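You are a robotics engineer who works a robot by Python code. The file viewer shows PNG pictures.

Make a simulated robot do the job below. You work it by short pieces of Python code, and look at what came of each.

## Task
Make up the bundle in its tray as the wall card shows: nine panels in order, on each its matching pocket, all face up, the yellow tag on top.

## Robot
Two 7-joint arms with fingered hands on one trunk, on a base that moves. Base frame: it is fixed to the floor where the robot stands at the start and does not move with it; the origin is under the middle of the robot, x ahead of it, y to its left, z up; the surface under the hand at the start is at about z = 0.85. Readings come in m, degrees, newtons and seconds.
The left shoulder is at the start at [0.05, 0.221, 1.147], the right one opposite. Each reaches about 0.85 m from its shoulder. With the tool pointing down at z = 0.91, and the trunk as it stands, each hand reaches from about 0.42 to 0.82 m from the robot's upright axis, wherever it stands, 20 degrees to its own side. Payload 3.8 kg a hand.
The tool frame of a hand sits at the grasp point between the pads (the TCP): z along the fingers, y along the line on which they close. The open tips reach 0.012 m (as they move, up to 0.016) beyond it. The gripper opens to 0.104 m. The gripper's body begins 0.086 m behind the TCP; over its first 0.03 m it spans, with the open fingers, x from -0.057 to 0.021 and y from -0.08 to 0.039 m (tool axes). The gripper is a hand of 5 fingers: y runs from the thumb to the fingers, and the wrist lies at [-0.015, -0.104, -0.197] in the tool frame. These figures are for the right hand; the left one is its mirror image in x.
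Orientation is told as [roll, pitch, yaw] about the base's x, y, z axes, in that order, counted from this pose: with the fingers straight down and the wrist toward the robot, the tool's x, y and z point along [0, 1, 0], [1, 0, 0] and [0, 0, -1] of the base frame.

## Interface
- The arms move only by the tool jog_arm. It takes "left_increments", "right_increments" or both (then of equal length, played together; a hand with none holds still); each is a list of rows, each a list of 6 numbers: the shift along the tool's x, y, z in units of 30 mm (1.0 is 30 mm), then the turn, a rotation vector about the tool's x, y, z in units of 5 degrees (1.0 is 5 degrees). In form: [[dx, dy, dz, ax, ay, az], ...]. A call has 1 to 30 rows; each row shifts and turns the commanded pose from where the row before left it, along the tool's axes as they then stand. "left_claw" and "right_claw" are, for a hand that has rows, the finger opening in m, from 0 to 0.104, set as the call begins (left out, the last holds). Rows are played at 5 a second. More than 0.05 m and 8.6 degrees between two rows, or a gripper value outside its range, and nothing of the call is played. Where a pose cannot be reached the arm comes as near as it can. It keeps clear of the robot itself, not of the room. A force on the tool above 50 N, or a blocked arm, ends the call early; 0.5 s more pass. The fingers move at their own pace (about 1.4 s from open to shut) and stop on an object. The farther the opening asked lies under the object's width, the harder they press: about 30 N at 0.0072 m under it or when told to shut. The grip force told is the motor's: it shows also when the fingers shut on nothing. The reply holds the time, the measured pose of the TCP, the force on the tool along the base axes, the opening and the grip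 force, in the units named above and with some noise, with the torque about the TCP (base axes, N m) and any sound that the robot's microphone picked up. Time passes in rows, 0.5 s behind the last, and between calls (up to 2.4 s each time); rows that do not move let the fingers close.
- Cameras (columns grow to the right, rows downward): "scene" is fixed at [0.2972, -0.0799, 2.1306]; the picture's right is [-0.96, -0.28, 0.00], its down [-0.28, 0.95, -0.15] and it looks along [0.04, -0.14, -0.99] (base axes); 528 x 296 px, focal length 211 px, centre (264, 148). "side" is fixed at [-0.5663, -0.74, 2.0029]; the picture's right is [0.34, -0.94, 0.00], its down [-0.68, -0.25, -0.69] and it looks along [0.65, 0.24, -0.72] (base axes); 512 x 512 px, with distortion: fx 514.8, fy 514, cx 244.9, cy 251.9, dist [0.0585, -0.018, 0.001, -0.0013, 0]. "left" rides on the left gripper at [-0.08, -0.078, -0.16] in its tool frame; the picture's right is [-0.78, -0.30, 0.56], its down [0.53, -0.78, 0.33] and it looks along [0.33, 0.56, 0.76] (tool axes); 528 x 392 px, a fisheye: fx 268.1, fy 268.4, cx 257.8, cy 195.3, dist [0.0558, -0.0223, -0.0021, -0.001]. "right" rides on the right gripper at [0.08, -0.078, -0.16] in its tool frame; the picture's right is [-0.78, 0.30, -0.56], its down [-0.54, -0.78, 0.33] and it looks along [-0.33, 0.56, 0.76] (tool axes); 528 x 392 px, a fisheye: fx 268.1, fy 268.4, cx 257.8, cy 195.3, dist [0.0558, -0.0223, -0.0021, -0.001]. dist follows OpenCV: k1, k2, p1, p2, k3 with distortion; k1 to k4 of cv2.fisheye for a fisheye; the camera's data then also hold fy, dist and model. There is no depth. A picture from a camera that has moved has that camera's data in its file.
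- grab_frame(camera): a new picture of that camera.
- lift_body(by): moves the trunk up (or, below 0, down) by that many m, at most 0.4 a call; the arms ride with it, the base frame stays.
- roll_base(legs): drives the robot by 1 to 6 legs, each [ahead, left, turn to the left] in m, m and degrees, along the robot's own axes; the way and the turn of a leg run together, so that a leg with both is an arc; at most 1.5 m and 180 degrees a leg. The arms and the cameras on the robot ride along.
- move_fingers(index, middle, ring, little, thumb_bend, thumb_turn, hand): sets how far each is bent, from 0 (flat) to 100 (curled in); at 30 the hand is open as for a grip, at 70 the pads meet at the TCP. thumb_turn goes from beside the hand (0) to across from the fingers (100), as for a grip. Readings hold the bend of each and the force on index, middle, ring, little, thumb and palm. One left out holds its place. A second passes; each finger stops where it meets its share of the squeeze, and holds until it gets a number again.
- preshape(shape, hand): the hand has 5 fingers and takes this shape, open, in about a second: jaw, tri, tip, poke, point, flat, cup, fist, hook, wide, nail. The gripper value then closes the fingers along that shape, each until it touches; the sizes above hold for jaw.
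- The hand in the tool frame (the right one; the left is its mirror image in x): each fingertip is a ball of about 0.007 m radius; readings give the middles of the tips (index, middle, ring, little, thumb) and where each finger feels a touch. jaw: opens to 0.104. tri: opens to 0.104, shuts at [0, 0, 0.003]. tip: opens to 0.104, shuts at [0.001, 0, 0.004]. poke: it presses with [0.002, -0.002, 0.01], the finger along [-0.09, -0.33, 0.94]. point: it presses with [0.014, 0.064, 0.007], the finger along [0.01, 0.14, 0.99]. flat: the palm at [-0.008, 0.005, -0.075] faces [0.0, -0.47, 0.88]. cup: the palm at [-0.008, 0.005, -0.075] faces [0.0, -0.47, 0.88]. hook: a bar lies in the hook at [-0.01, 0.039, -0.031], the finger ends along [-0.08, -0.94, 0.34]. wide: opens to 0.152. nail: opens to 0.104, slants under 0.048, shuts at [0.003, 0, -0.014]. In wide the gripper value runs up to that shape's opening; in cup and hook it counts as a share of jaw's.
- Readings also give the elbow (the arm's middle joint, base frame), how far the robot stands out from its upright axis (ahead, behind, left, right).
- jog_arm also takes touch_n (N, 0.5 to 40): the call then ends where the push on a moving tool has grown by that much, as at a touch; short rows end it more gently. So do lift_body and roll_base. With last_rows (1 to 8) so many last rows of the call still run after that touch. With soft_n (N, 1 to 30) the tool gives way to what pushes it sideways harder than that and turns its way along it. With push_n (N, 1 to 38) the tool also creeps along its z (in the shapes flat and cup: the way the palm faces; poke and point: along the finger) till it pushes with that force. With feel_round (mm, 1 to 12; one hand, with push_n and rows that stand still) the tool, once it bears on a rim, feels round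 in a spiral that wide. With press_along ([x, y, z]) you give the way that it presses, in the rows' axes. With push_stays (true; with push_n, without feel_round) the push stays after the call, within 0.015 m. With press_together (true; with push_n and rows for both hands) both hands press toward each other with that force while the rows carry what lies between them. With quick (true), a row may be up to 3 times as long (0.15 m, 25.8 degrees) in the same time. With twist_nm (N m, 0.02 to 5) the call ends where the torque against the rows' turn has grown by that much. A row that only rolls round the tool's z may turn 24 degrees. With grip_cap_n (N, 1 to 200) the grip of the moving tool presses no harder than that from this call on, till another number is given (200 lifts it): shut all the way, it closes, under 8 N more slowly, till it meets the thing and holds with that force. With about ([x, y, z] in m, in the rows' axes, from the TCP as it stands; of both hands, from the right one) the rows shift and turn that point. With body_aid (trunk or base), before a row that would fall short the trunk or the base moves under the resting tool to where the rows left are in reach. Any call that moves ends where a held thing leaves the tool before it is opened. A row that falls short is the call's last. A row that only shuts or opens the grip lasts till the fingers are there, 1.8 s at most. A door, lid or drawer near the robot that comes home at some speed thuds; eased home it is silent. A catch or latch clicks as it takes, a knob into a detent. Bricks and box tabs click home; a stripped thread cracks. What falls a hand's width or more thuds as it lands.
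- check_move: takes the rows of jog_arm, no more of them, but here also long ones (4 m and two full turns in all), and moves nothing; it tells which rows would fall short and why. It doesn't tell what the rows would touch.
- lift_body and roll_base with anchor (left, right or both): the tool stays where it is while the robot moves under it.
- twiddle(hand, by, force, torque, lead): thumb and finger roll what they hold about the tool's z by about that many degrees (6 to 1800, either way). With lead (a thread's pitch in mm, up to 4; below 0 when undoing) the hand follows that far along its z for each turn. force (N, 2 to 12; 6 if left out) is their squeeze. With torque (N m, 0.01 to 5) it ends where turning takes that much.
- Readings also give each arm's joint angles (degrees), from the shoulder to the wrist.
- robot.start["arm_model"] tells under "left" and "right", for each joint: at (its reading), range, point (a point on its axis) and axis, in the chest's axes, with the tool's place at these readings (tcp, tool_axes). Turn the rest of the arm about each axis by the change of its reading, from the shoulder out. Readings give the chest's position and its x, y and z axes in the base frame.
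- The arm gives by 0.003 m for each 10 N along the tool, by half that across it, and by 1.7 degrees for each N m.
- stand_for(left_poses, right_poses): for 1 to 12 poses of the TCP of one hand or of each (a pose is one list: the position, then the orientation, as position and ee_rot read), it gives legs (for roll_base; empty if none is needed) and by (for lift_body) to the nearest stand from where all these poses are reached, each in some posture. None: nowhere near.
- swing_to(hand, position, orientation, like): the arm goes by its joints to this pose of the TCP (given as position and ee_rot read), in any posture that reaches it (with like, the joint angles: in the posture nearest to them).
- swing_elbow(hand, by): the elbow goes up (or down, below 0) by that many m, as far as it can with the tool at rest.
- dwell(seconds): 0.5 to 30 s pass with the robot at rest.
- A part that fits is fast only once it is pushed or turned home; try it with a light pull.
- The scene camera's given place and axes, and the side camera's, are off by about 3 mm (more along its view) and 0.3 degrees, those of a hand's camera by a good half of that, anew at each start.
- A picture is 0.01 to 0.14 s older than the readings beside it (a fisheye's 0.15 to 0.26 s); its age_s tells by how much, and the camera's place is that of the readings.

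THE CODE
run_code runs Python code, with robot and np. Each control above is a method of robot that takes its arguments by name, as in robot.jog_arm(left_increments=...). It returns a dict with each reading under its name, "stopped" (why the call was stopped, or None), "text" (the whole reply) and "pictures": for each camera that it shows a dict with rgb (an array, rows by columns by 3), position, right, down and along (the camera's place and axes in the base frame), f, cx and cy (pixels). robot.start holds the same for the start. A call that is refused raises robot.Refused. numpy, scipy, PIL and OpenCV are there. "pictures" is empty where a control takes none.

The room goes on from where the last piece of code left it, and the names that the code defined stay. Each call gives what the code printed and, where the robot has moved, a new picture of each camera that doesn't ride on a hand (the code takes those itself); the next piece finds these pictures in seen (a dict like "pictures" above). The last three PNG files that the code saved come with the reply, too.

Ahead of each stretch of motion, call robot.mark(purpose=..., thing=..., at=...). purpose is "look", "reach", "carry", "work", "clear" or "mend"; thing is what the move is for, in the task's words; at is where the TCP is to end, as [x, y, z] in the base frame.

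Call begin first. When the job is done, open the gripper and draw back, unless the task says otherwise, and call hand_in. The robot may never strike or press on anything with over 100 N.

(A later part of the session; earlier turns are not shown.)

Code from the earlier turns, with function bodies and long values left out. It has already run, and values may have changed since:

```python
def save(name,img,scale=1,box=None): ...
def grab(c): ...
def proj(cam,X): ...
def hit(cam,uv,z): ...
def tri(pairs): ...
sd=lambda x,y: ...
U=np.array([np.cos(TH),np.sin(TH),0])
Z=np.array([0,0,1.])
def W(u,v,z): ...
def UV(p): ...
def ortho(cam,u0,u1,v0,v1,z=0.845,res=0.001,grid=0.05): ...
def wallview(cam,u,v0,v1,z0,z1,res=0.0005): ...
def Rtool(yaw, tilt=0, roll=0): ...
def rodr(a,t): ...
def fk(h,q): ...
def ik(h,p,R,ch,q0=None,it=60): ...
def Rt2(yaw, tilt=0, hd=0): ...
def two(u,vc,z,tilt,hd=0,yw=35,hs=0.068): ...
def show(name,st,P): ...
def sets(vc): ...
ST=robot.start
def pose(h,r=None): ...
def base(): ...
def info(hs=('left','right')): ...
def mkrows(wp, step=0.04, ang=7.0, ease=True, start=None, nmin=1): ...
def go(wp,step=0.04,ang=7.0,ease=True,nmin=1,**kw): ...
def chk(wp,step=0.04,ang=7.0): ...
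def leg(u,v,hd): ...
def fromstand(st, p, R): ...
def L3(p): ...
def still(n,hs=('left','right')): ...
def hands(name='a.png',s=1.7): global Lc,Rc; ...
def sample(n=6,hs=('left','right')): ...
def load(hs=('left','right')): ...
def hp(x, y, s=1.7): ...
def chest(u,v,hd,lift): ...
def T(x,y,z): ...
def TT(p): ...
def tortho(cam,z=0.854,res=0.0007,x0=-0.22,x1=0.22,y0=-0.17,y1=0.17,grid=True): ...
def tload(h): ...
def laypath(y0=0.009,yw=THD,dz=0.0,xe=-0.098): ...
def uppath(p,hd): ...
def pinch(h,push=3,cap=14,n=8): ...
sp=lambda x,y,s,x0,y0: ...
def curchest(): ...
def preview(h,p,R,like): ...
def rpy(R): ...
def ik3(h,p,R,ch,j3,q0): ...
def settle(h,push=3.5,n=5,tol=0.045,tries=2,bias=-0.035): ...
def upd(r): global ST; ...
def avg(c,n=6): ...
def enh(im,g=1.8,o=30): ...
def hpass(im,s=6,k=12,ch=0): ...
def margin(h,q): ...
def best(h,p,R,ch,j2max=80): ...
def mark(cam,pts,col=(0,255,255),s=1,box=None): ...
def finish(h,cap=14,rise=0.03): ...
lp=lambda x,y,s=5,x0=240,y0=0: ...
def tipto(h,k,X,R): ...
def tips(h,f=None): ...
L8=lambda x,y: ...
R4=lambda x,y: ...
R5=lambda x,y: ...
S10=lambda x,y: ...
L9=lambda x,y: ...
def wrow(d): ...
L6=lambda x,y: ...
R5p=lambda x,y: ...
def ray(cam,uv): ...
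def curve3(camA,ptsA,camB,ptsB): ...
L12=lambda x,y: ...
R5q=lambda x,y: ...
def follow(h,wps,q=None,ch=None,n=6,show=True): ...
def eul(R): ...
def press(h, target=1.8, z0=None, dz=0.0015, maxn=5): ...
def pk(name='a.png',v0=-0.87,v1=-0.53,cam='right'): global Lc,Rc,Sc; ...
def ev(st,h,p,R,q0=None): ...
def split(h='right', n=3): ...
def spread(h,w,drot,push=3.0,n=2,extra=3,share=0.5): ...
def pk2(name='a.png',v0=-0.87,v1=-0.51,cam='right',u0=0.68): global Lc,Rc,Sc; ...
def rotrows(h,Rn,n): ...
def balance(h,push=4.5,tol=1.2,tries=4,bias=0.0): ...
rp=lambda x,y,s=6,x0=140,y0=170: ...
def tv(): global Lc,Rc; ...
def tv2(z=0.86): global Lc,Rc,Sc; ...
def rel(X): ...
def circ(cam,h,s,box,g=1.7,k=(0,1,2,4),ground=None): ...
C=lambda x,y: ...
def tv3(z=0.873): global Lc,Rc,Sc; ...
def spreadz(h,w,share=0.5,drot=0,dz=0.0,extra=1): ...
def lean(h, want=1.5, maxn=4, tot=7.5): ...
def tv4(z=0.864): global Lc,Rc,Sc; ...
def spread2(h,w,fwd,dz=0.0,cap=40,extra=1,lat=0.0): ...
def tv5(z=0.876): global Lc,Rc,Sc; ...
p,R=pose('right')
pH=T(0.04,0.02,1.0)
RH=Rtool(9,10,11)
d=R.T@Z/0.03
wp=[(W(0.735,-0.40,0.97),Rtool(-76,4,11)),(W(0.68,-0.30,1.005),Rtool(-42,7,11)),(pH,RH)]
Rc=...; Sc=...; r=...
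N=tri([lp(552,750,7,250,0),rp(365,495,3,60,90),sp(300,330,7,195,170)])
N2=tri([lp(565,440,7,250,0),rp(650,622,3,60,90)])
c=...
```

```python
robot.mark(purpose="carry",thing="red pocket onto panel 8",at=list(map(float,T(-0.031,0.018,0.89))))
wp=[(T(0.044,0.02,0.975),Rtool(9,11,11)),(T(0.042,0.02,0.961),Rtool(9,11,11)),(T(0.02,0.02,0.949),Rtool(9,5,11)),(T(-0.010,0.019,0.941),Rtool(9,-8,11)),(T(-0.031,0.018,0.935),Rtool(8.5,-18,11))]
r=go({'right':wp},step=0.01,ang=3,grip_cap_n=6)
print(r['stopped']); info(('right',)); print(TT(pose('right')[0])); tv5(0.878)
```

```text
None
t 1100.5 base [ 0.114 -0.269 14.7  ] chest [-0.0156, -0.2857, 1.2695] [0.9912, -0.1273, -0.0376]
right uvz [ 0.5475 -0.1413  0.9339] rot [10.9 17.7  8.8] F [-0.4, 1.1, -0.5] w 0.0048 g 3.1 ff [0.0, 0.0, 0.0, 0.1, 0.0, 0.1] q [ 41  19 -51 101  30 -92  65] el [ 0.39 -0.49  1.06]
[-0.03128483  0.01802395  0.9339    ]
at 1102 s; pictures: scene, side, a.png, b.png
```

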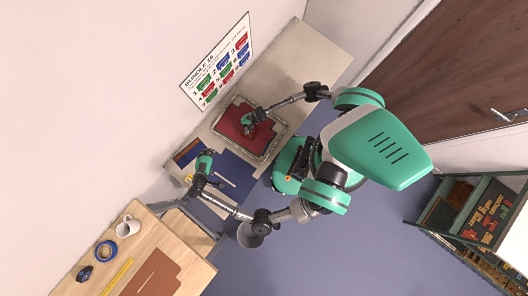

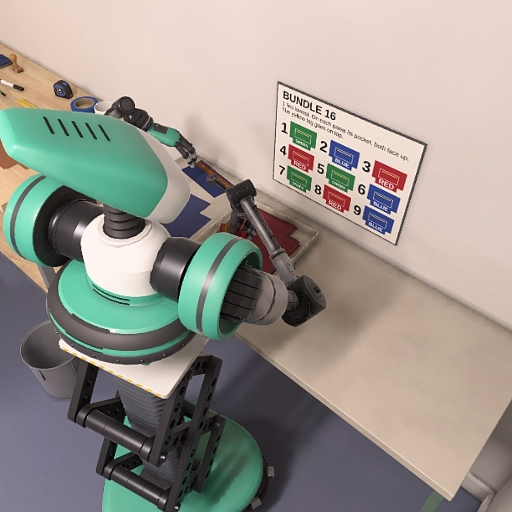

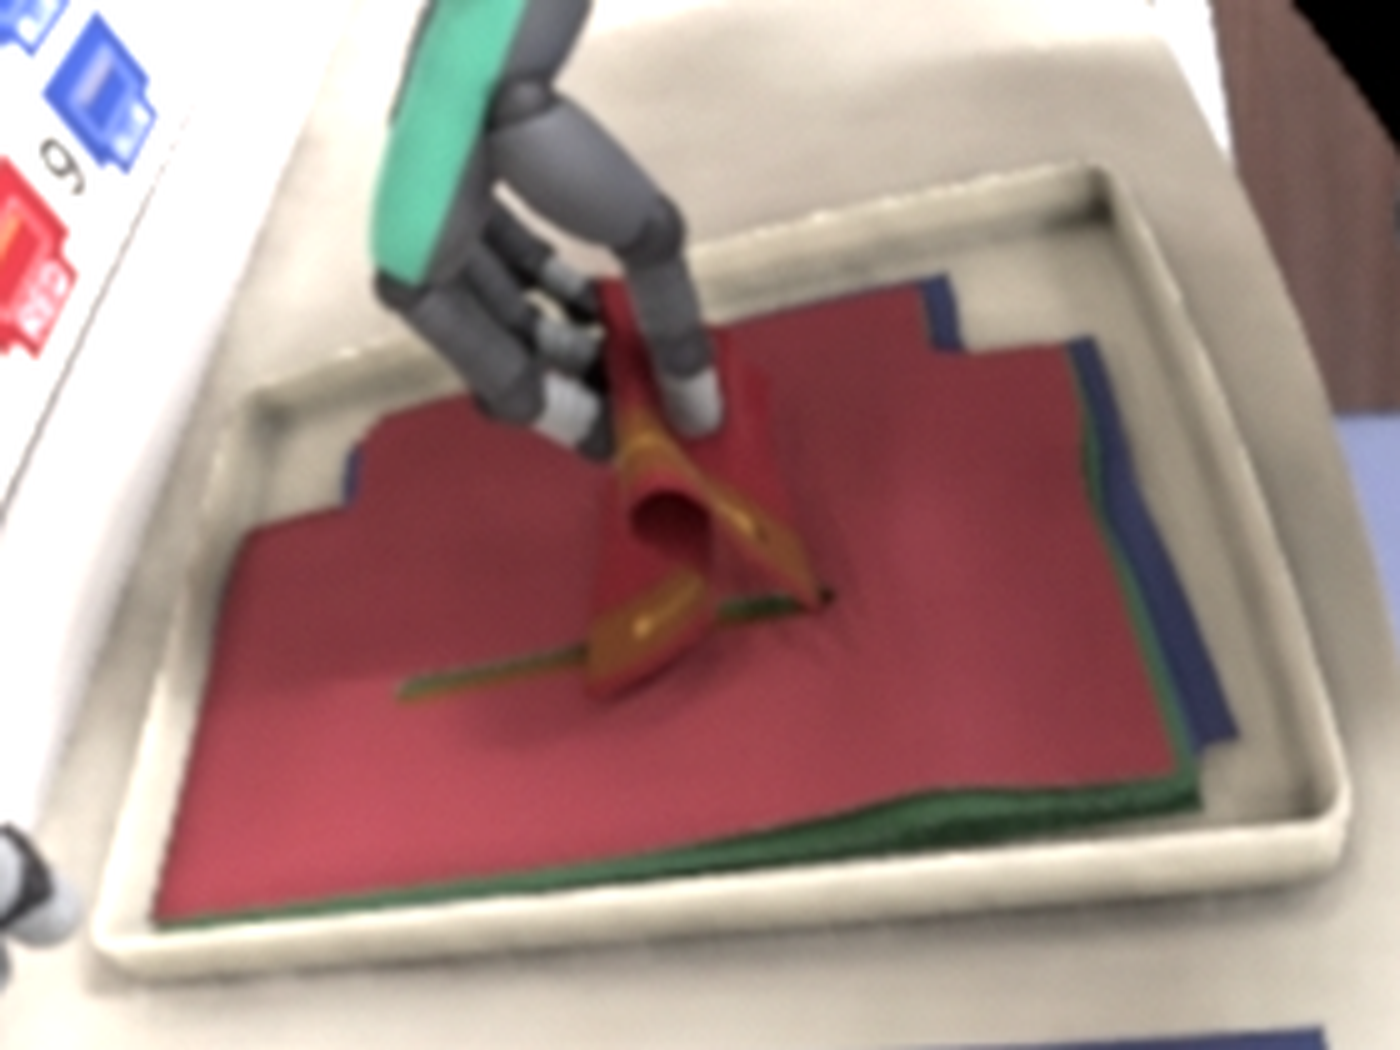

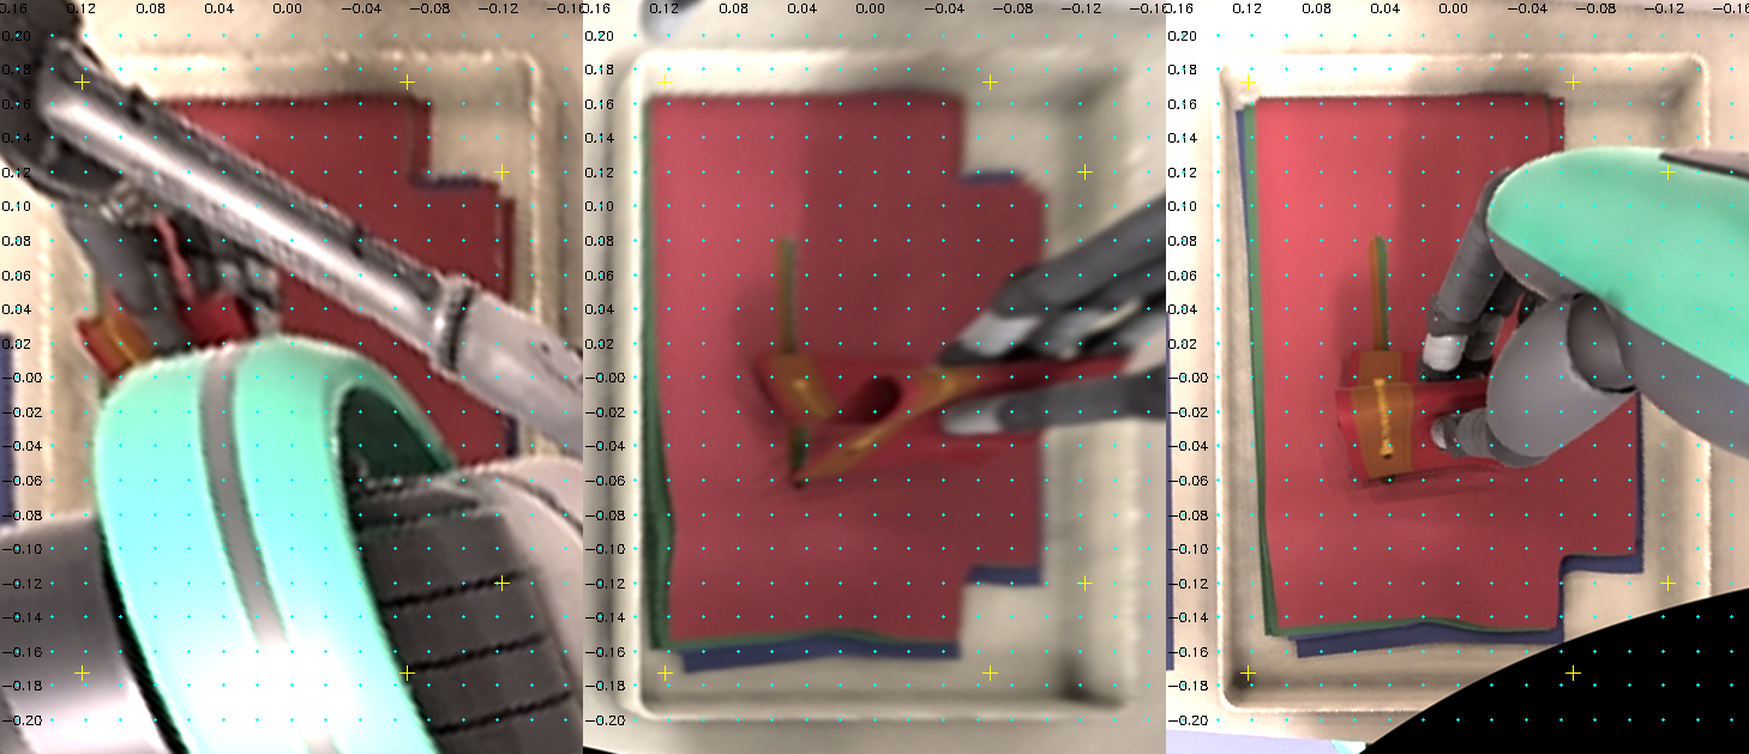

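```python
wp=[(T(-0.032,0.018,0.918),Rtool(8.5,-18,11)),(T(-0.032,0.018,0.904),Rtool(8,-10,11)),(T(-0.031,0.018,0.893),Rtool(8,1.5,11))]
r=go({'right':wp},step=0.007,ang=3,grip_cap_n=6)
print(r['stopped']); info(('right',)); print(TT(pose('right')[0])); tv5(0.878)
```

```text
None
t 1106.1 base [ 0.114 -0.269 14.7  ] chest [-0.0157, -0.2857, 1.2695] [0.9912, -0.1273, -0.0376]
right uvz [ 0.548  -0.1403  0.8935] rot [10.9 -1.6  7.9] F [0.6, 0.9, 0.2] w 0.0048 g 2.7 ff [0.0, 0.1, 0.1, 0.0, 0.0, 0.0] q [ 33  24 -60 108   6 -79  74] el [ 0.36 -0.52  1.04]
[-0.03064519  0.0189678   0.8935    ]
at 1107 s; pictures: scene, side, a.png, b.png
```

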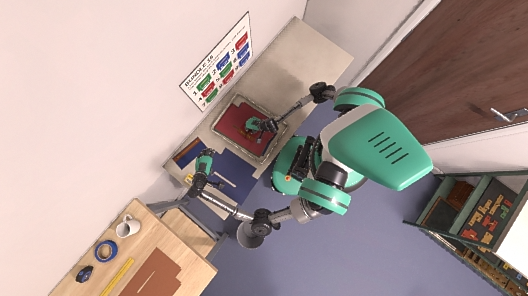

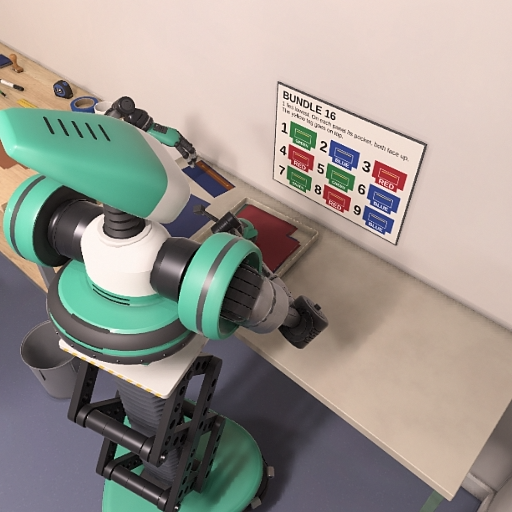

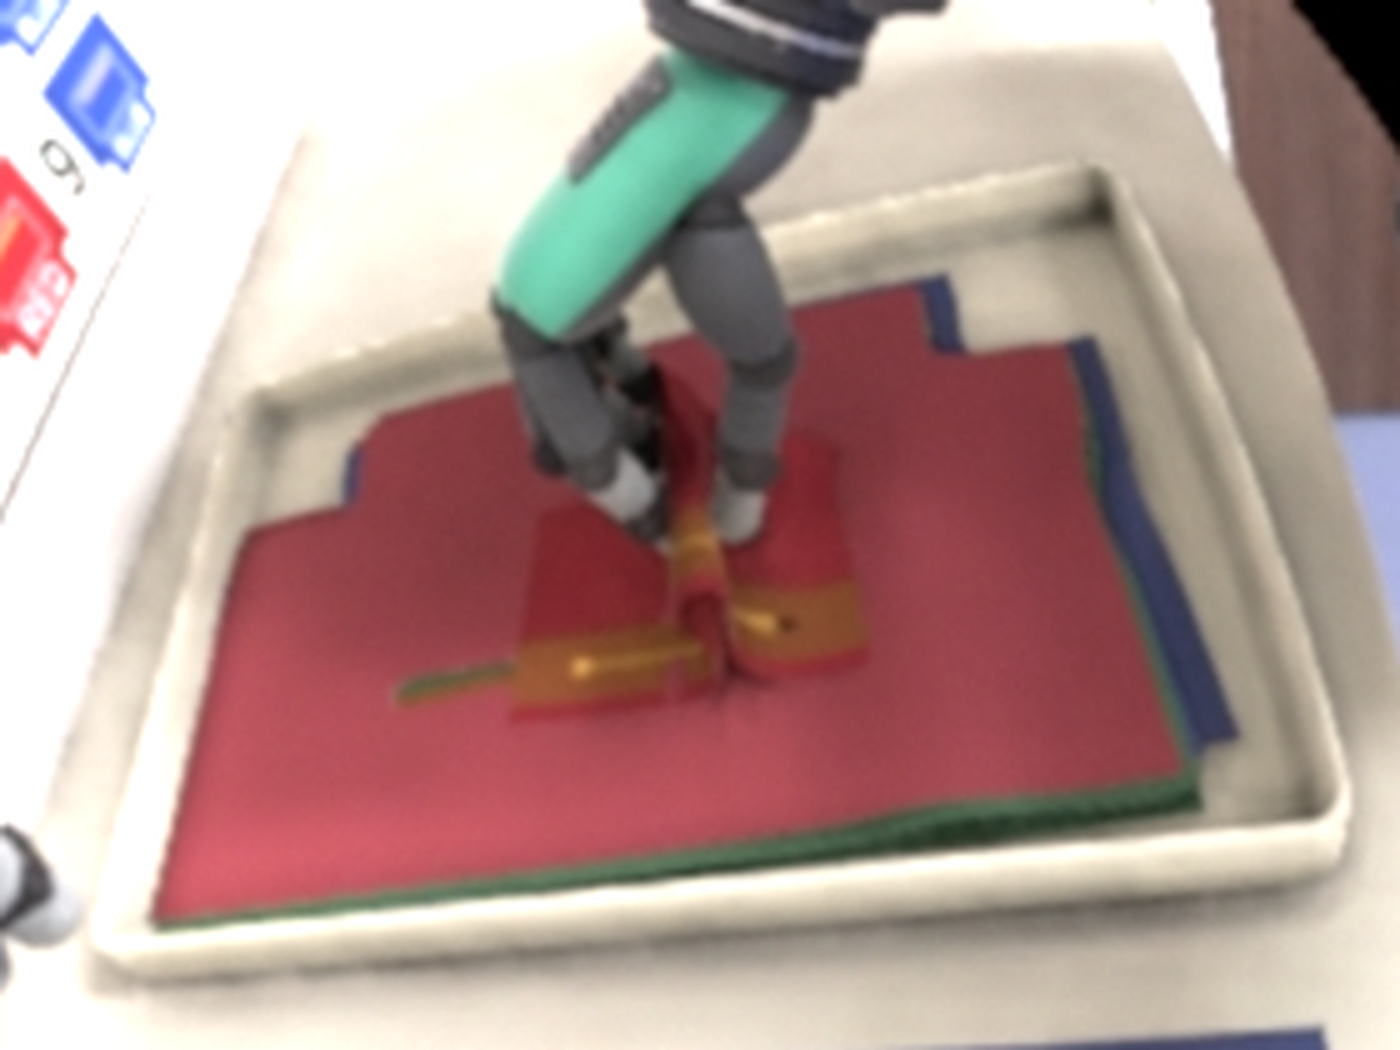

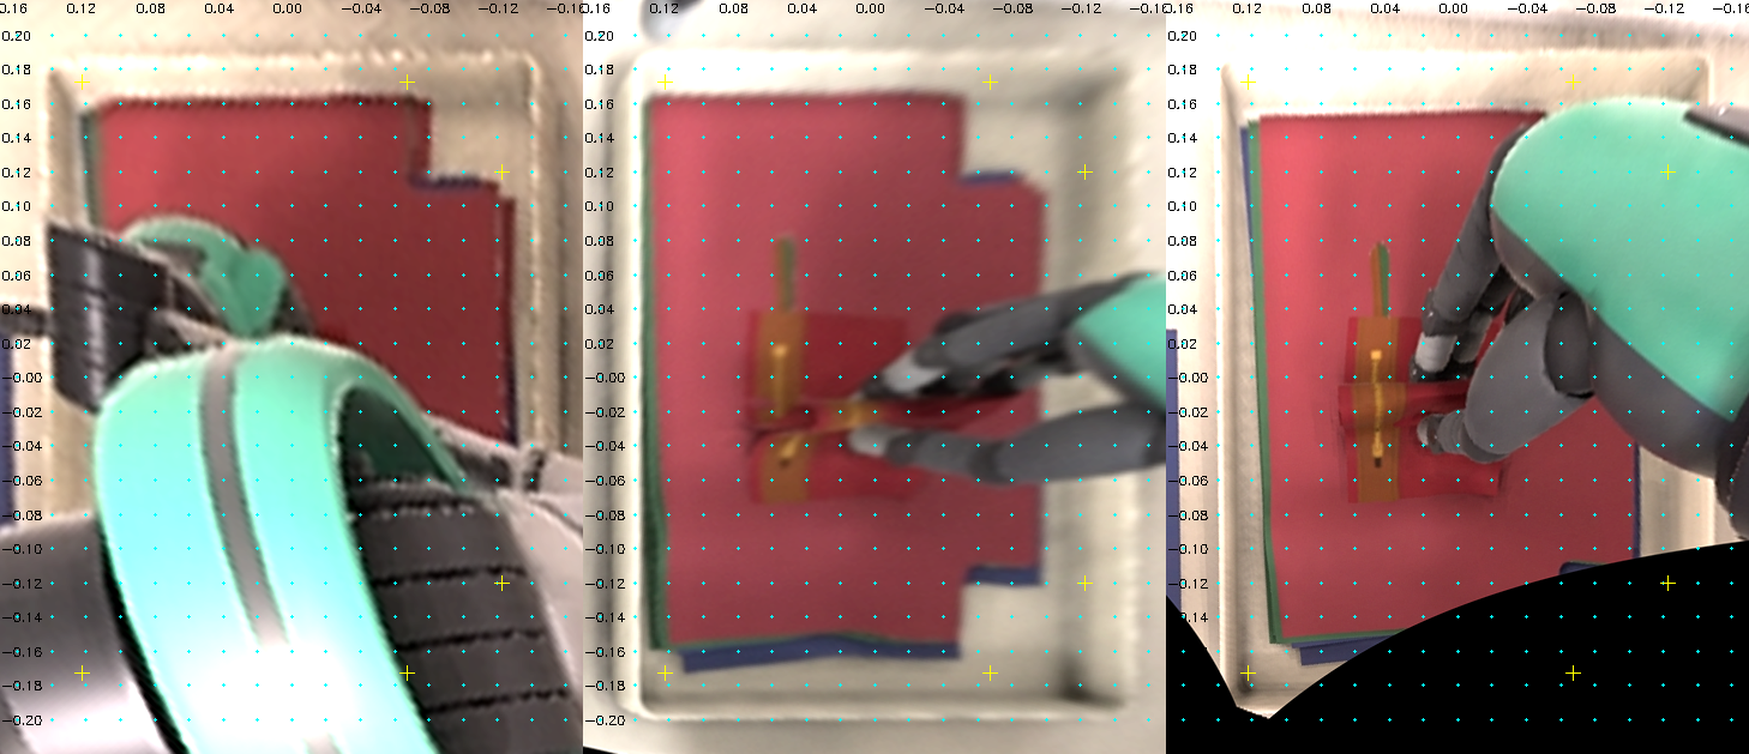

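```python
press('right',3.2,z0=0.878)
split('right')
robot.mark(purpose="work",thing="spread red pocket flat",at=list(map(float,T(-0.004,0.02,0.876))))
r=spread2('right',0.052,0.013,dz=-0.001)
print(r['stopped']); split('right'); print(TT(pose('right')[0])); tv5(0.878)
```

```text
press z 0.8778 F 0.95 tx -0.020
  press z 0.8774 F 2.46 tx -0.038
  F 2.40 tx -0.038 thumb -1.17 fingers 3.57 Fuv [ 0.67 -0.57] w 0.0053 tips [[np.float64(0.5569), np.float64(-0.1493), np.float64(0.8732)], [np.float64(0.5544), np.float64(-0.1674), np.float64(0.8714)], [np.float64(0.5403), np.float64(-0.1403), np.float64(0.8753)]]
None
  F 1.70 tx -0.044 thumb 0.28 fingers 1.42 Fuv [-0.65  0.27] w 0.0584 tips [[np.float64(0.5997), np.float64(-0.1438), np.float64(0.8723)], [np.float64(0.5983), np.float64(-0.1606), np.float64(0.8726)], [np.float64(0.5207), np.float64(-0.1435), np.float64(0.8734)]]
[-0.01878099  0.01966833  0.8765    ]
at 1114 s; pictures: scene, side, a.png, b.png
```

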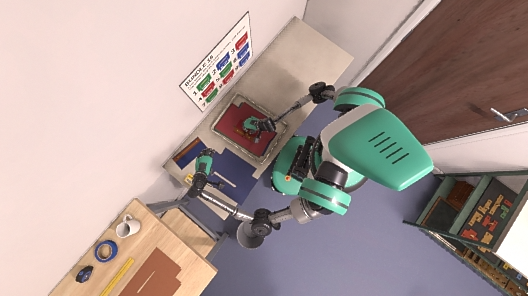

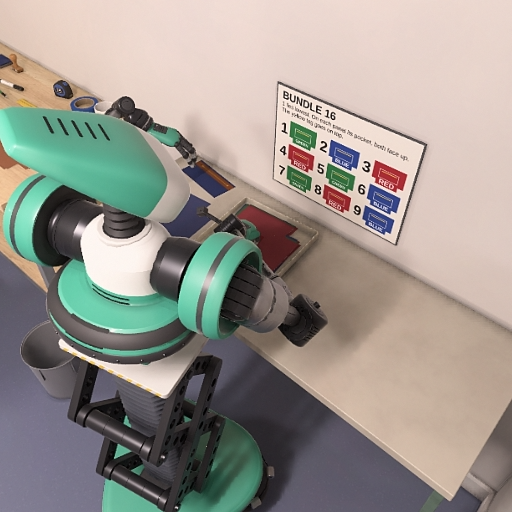

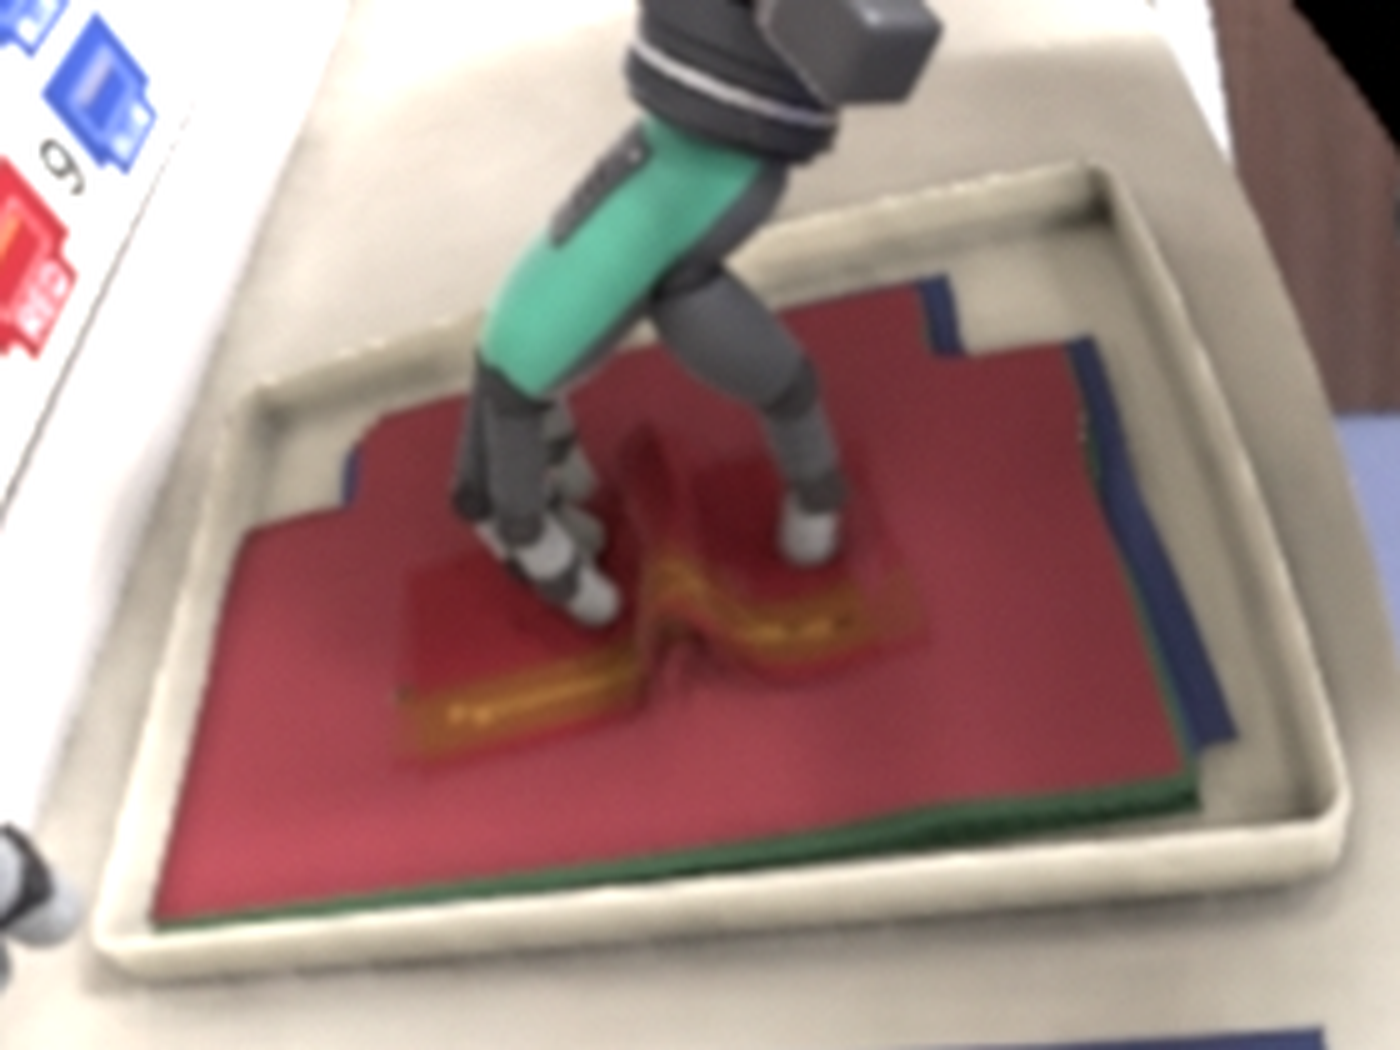

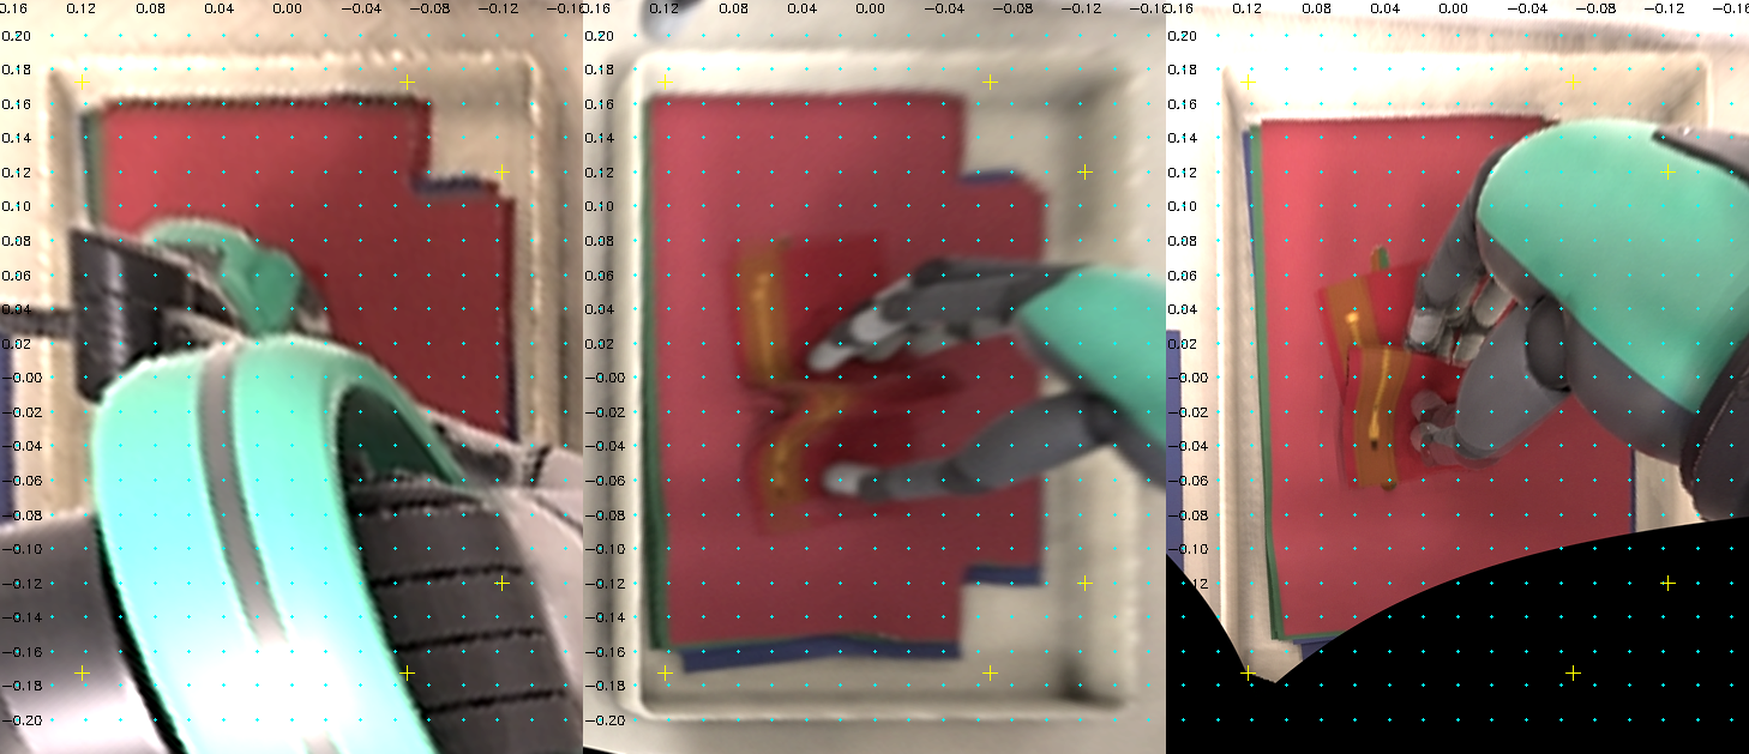

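```python
split('right'); info(('right',)); tv5(0.878)
```

```text
F 1.70 tx -0.044 thumb 0.28 fingers 1.42 Fuv [-0.65  0.27] w 0.0584 tips [[np.float64(0.5997), np.float64(-0.1438), np.float64(0.8723)], [np.float64(0.5983), np.float64(-0.1606), np.float64(0.8726)], [np.float64(0.5207), np.float64(-0.1435), np.float64(0.8734)]]
t 1113.4 base [ 0.114 -0.269 14.7  ] chest [-0.0169, -0.2856, 1.2704] [0.9912, -0.1273, -0.0366]
right uvz [ 0.5598 -0.1388  0.8765] rot [10.8 -1.5  7.8] F [-0.5, 0.5, 1.7] w 0.0584 g 23.9 ff [0.0, 0.0, 0.0, 0.0, 0.0, 0.0] q [ 34  23 -61 103   6 -76  74] el [ 0.37 -0.52  1.04]
at 1117 s; pictures: a.png, b.png
```

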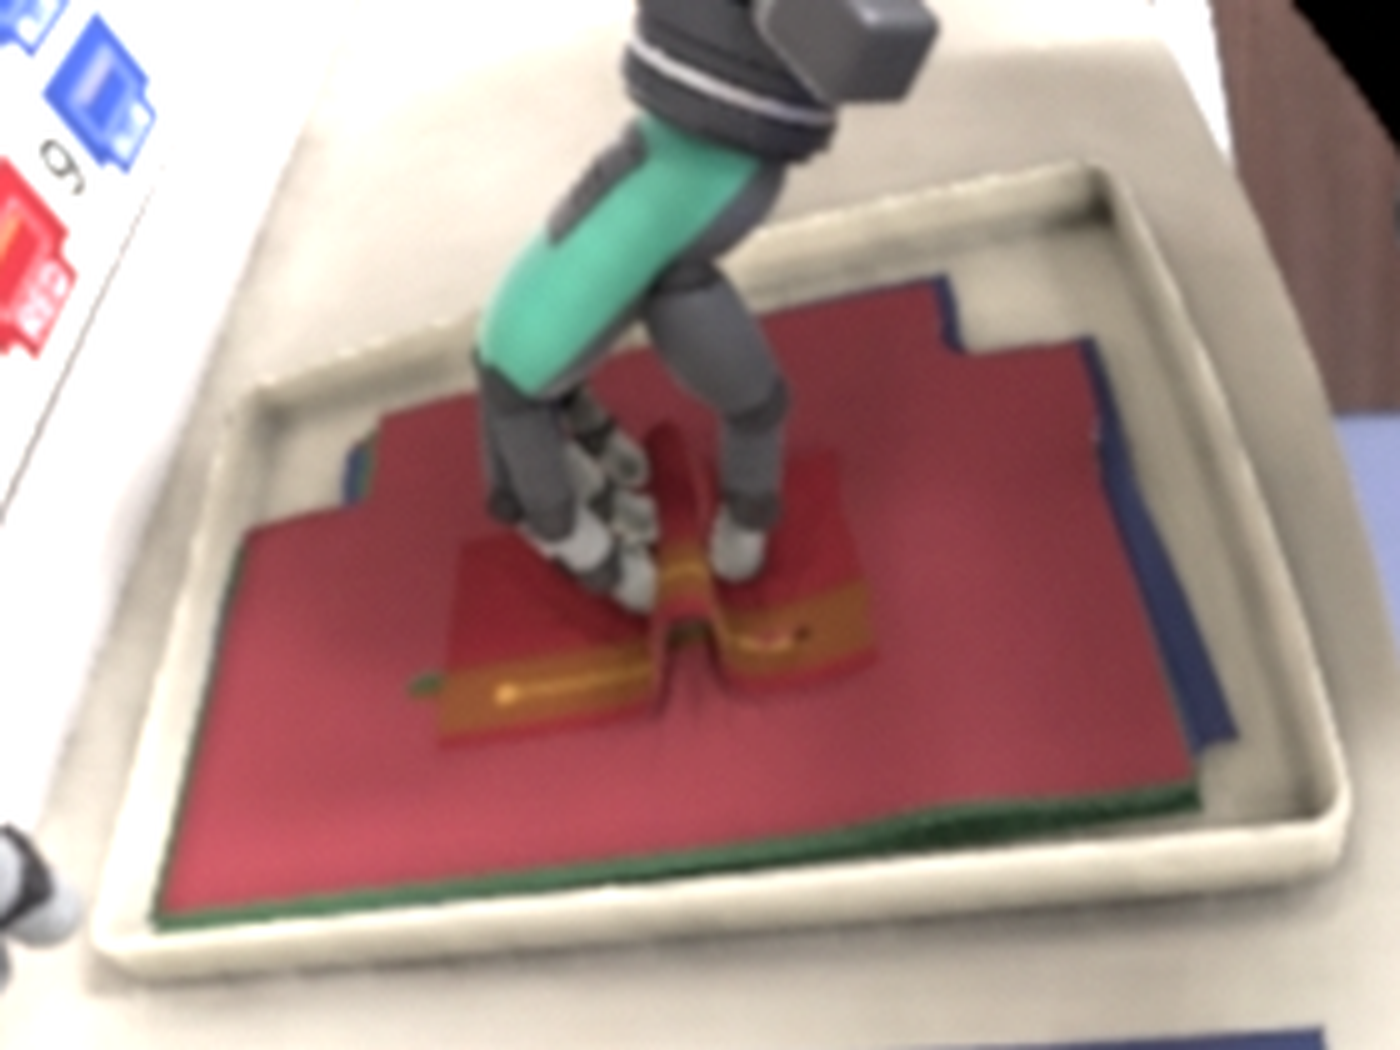

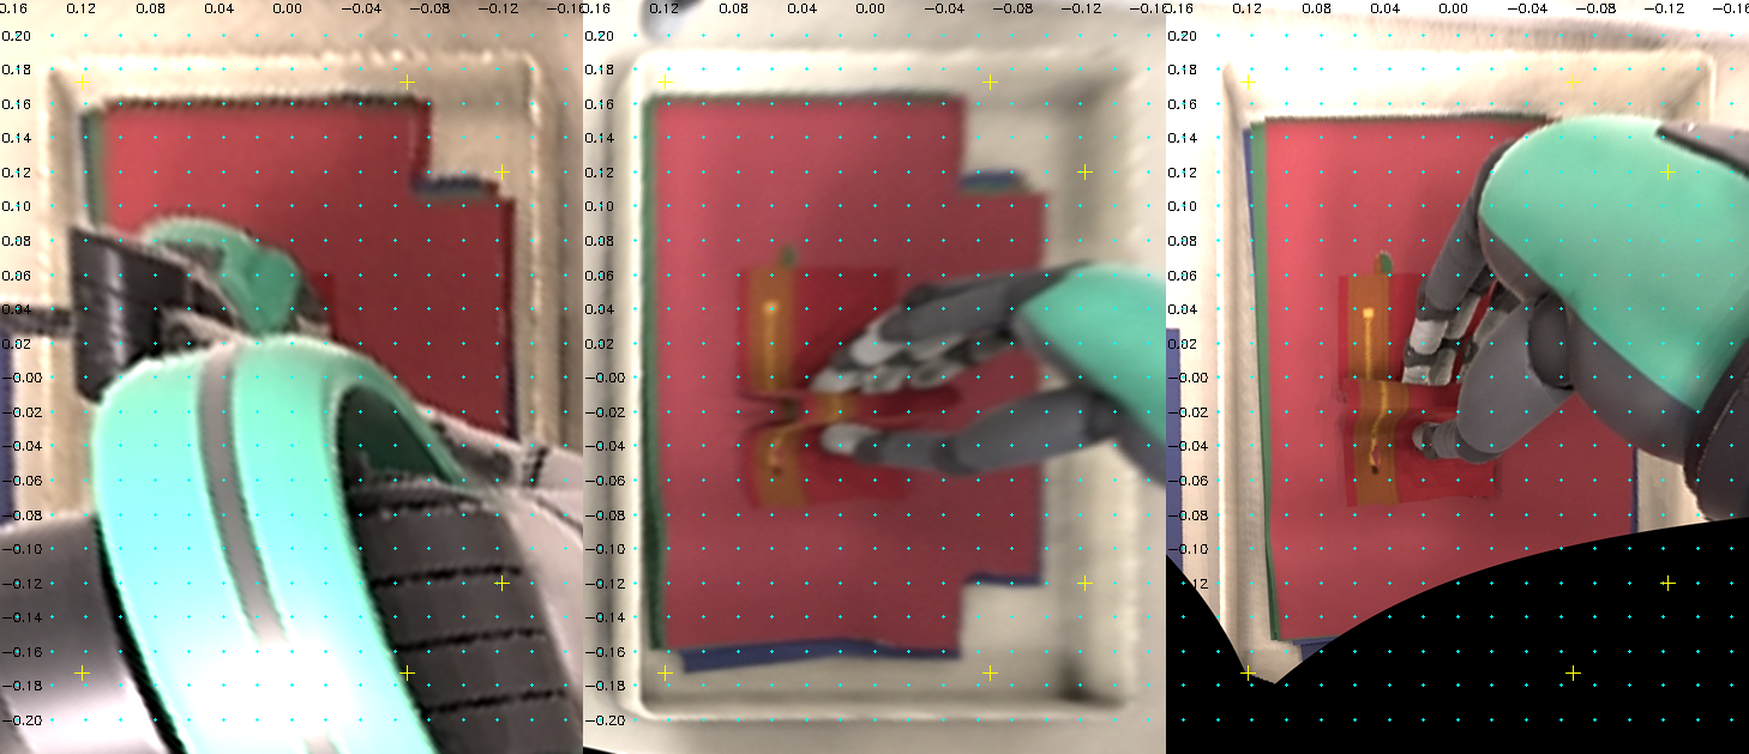

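```python
upd(robot.dwell(seconds=0.5)); split('right'); info(('right',))
```

```text
F 3.50 tx -0.036 thumb 0.93 fingers 2.57 Fuv [ 0.75 -0.05] w 0.0212 tips [[np.float64(0.583), np.float64(-0.1453), np.float64(0.8727)], [np.float64(0.5787), np.float64(-0.1622), np.float64(0.8733)], [np.float64(0.5448), np.float64(-0.14), np.float64(0.8757)]]
t 1119.5 base [ 0.114 -0.269 14.7  ] chest [-0.0168, -0.2857, 1.2704] [0.9912, -0.1273, -0.0367]
right uvz [ 0.5617 -0.1383  0.8782] rot [10.8 -1.6  7.9] F [0.3, -0.5, 4.1] w 0.0212 g 0.4 ff [0.0, 0.0, 0.1, 0.0, 0.0, 0.1] q [ 34  23 -61 103   6 -76  74] el [ 0.37 -0.52  1.04]
at 1120 s; pictures: scene, side
```

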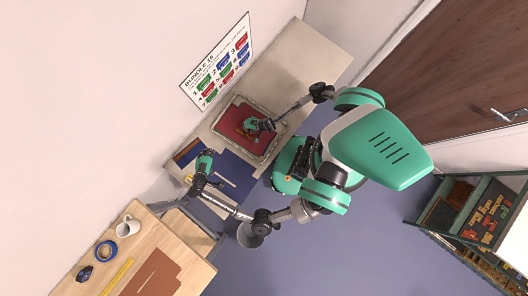

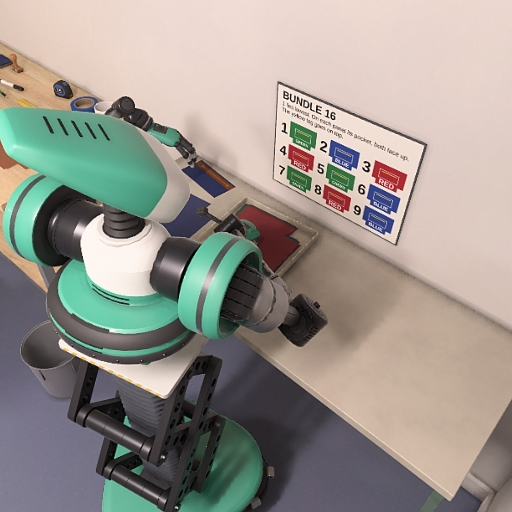

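```python
def spread2(h,w,fwd,dz=0.0,cap=40,extra=1,lat=0.0,dtilt=0.0):
    p,R=pose(h); dw=w-ST[h+'_gripper_width']; n=max(1,int(round(abs(dw)/0.0148)))
    d=R[:,1].copy(); d[2]=0; d/=np.linalg.norm(d)
    l=np.cross(Z,d)
    s=R.T@(d*fwd+Z*dz+l*lat)/n/0.03
    a=R.T@(-l)*dtilt/n/5
    return upd(robot.jog_arm(**{h+'_increments':[[*map(float,s),*map(float,a)]]*n+[[0]*6]*extra,h+'_claw':w,'grip_cap_n':cap}))
r=spread2('right',0.104,0.010,dz=-0.002,dtilt=1.0)
print(r['stopped']); split('right'); info(('right',)); print(TT(pose('right')[0])); tv5(0.878)
```

```text
None
  F 4.70 tx -0.033 thumb 2.08 fingers 2.62 Fuv [-0.22 -1.06] w 0.0957 tips [[np.float64(0.6318), np.float64(-0.1385), np.float64(0.8717)], [np.float64(0.6332), np.float64(-0.1559), np.float64(0.8729)], [np.float64(0.5122), np.float64(-0.1452), np.float64(0.8723)]]
t 1123.5 base [ 0.114 -0.269 14.7  ] chest [-0.0172, -0.2857, 1.2704] [0.9912, -0.1273, -0.0363]
right uvz [ 0.571  -0.1369  0.8753] rot [11.  -2.4  7.9] F [-0.6, -0.9, 4.7] w 0.0957 g 0.0 ff [0.0, 0.1, 0.1, 0.0, 0.0, 0.0] q [ 34  23 -61 102   6 -74  74] el [ 0.37 -0.52  1.04]
[-0.00754683  0.02068988  0.8753    ]
at 1124 s; pictures: scene, side, a.png, b.png
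```

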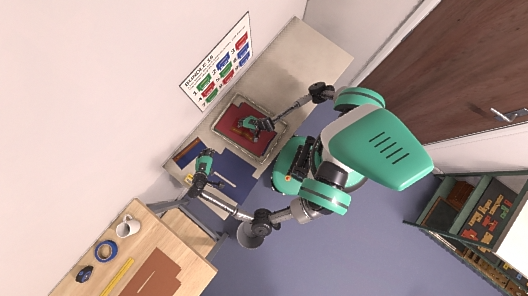

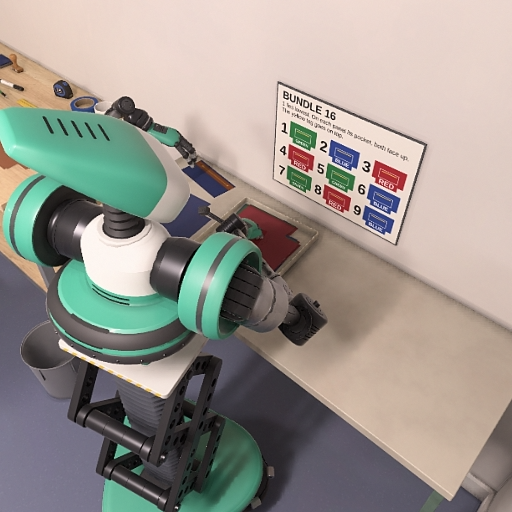

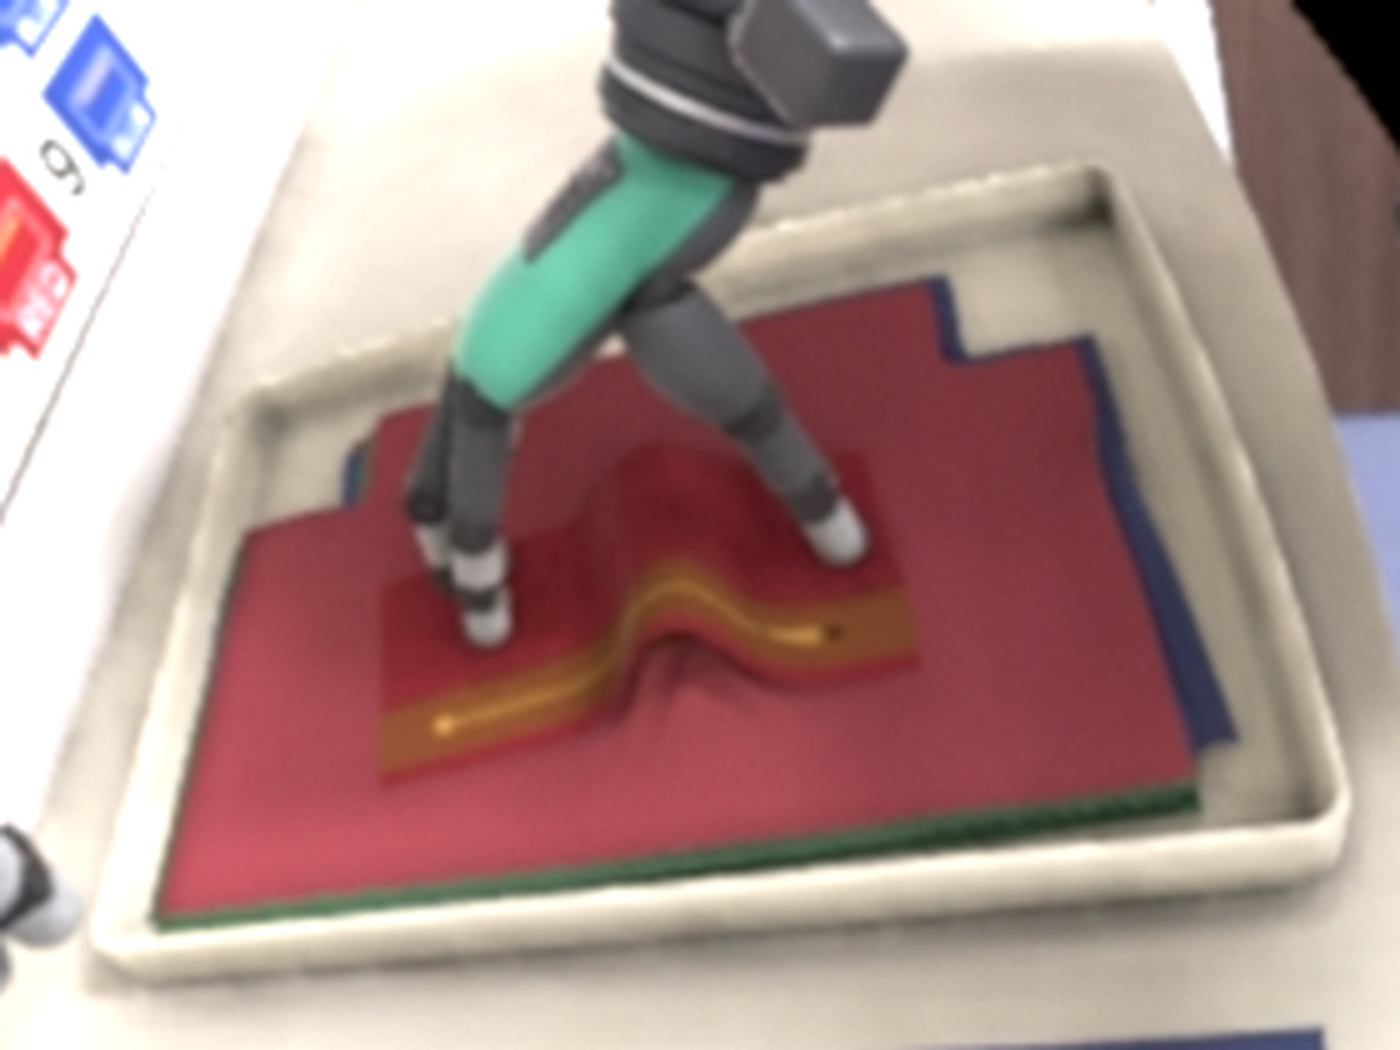

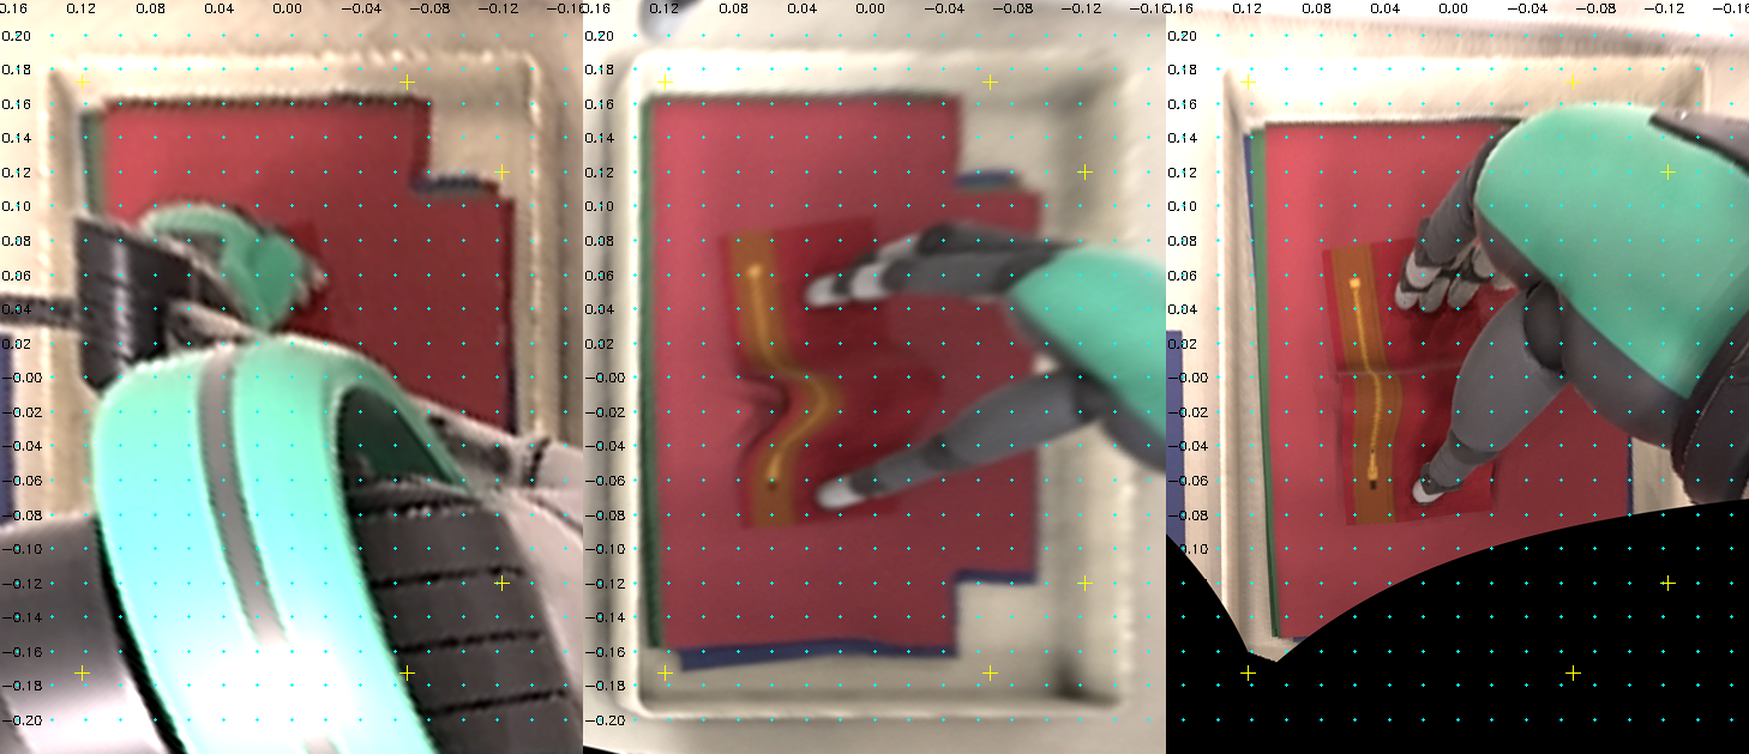

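```python
p,R=pose('right')
robot.mark(purpose="work",thing="smooth red pocket flat",at=list(map(float,T(-0.004,0.02,0.875))))
d=R.T@Z/0.03
r=upd(robot.jog_arm(right_increments=[[*map(float,d*0.006),0,0,0]]*3))
print(r['stopped']); info(('right',))
pt=T(-0.011,0.019,0.8845)
r=go({'right':[(pt,Rtool(7,2.2,11))]},right_claw=0.062,nmin=3)
print(r['stopped']); info(('right',)); tv5(0.878)
```

```text
None
t 1125.6 base [ 0.114 -0.269 14.7  ] chest [-0.0166, -0.2856, 1.2704] [0.9912, -0.1273, -0.0369]
right uvz [ 0.5707 -0.1373  0.8924] rot [11.  -2.3  7.8] F [0.1, 0.2, 0.0] w 0.0991 g 0.0 ff [0.0, 0.1, 0.0, 0.1, 0.1, 0.0] q [ 35  23 -60 104   7 -76  73] el [ 0.37 -0.52  1.04]
None
t 1126.7 base [ 0.114 -0.269 14.7  ] chest [-0.0166, -0.2857, 1.2704] [0.9912, -0.1273, -0.0368]
right uvz [ 0.5678 -0.1393  0.8823] rot [10.9 -2.2  6.9] F [0.0, 0.4, 0.9] w 0.0643 g 1.7 ff [0.0, 0.0, 0.0, 0.1, 0.1, 0.0] q [ 34  23 -60 103   6 -76  74] el [ 0.37 -0.52  1.04]
at 1128 s; pictures: scene, side, a.png, b.png
```

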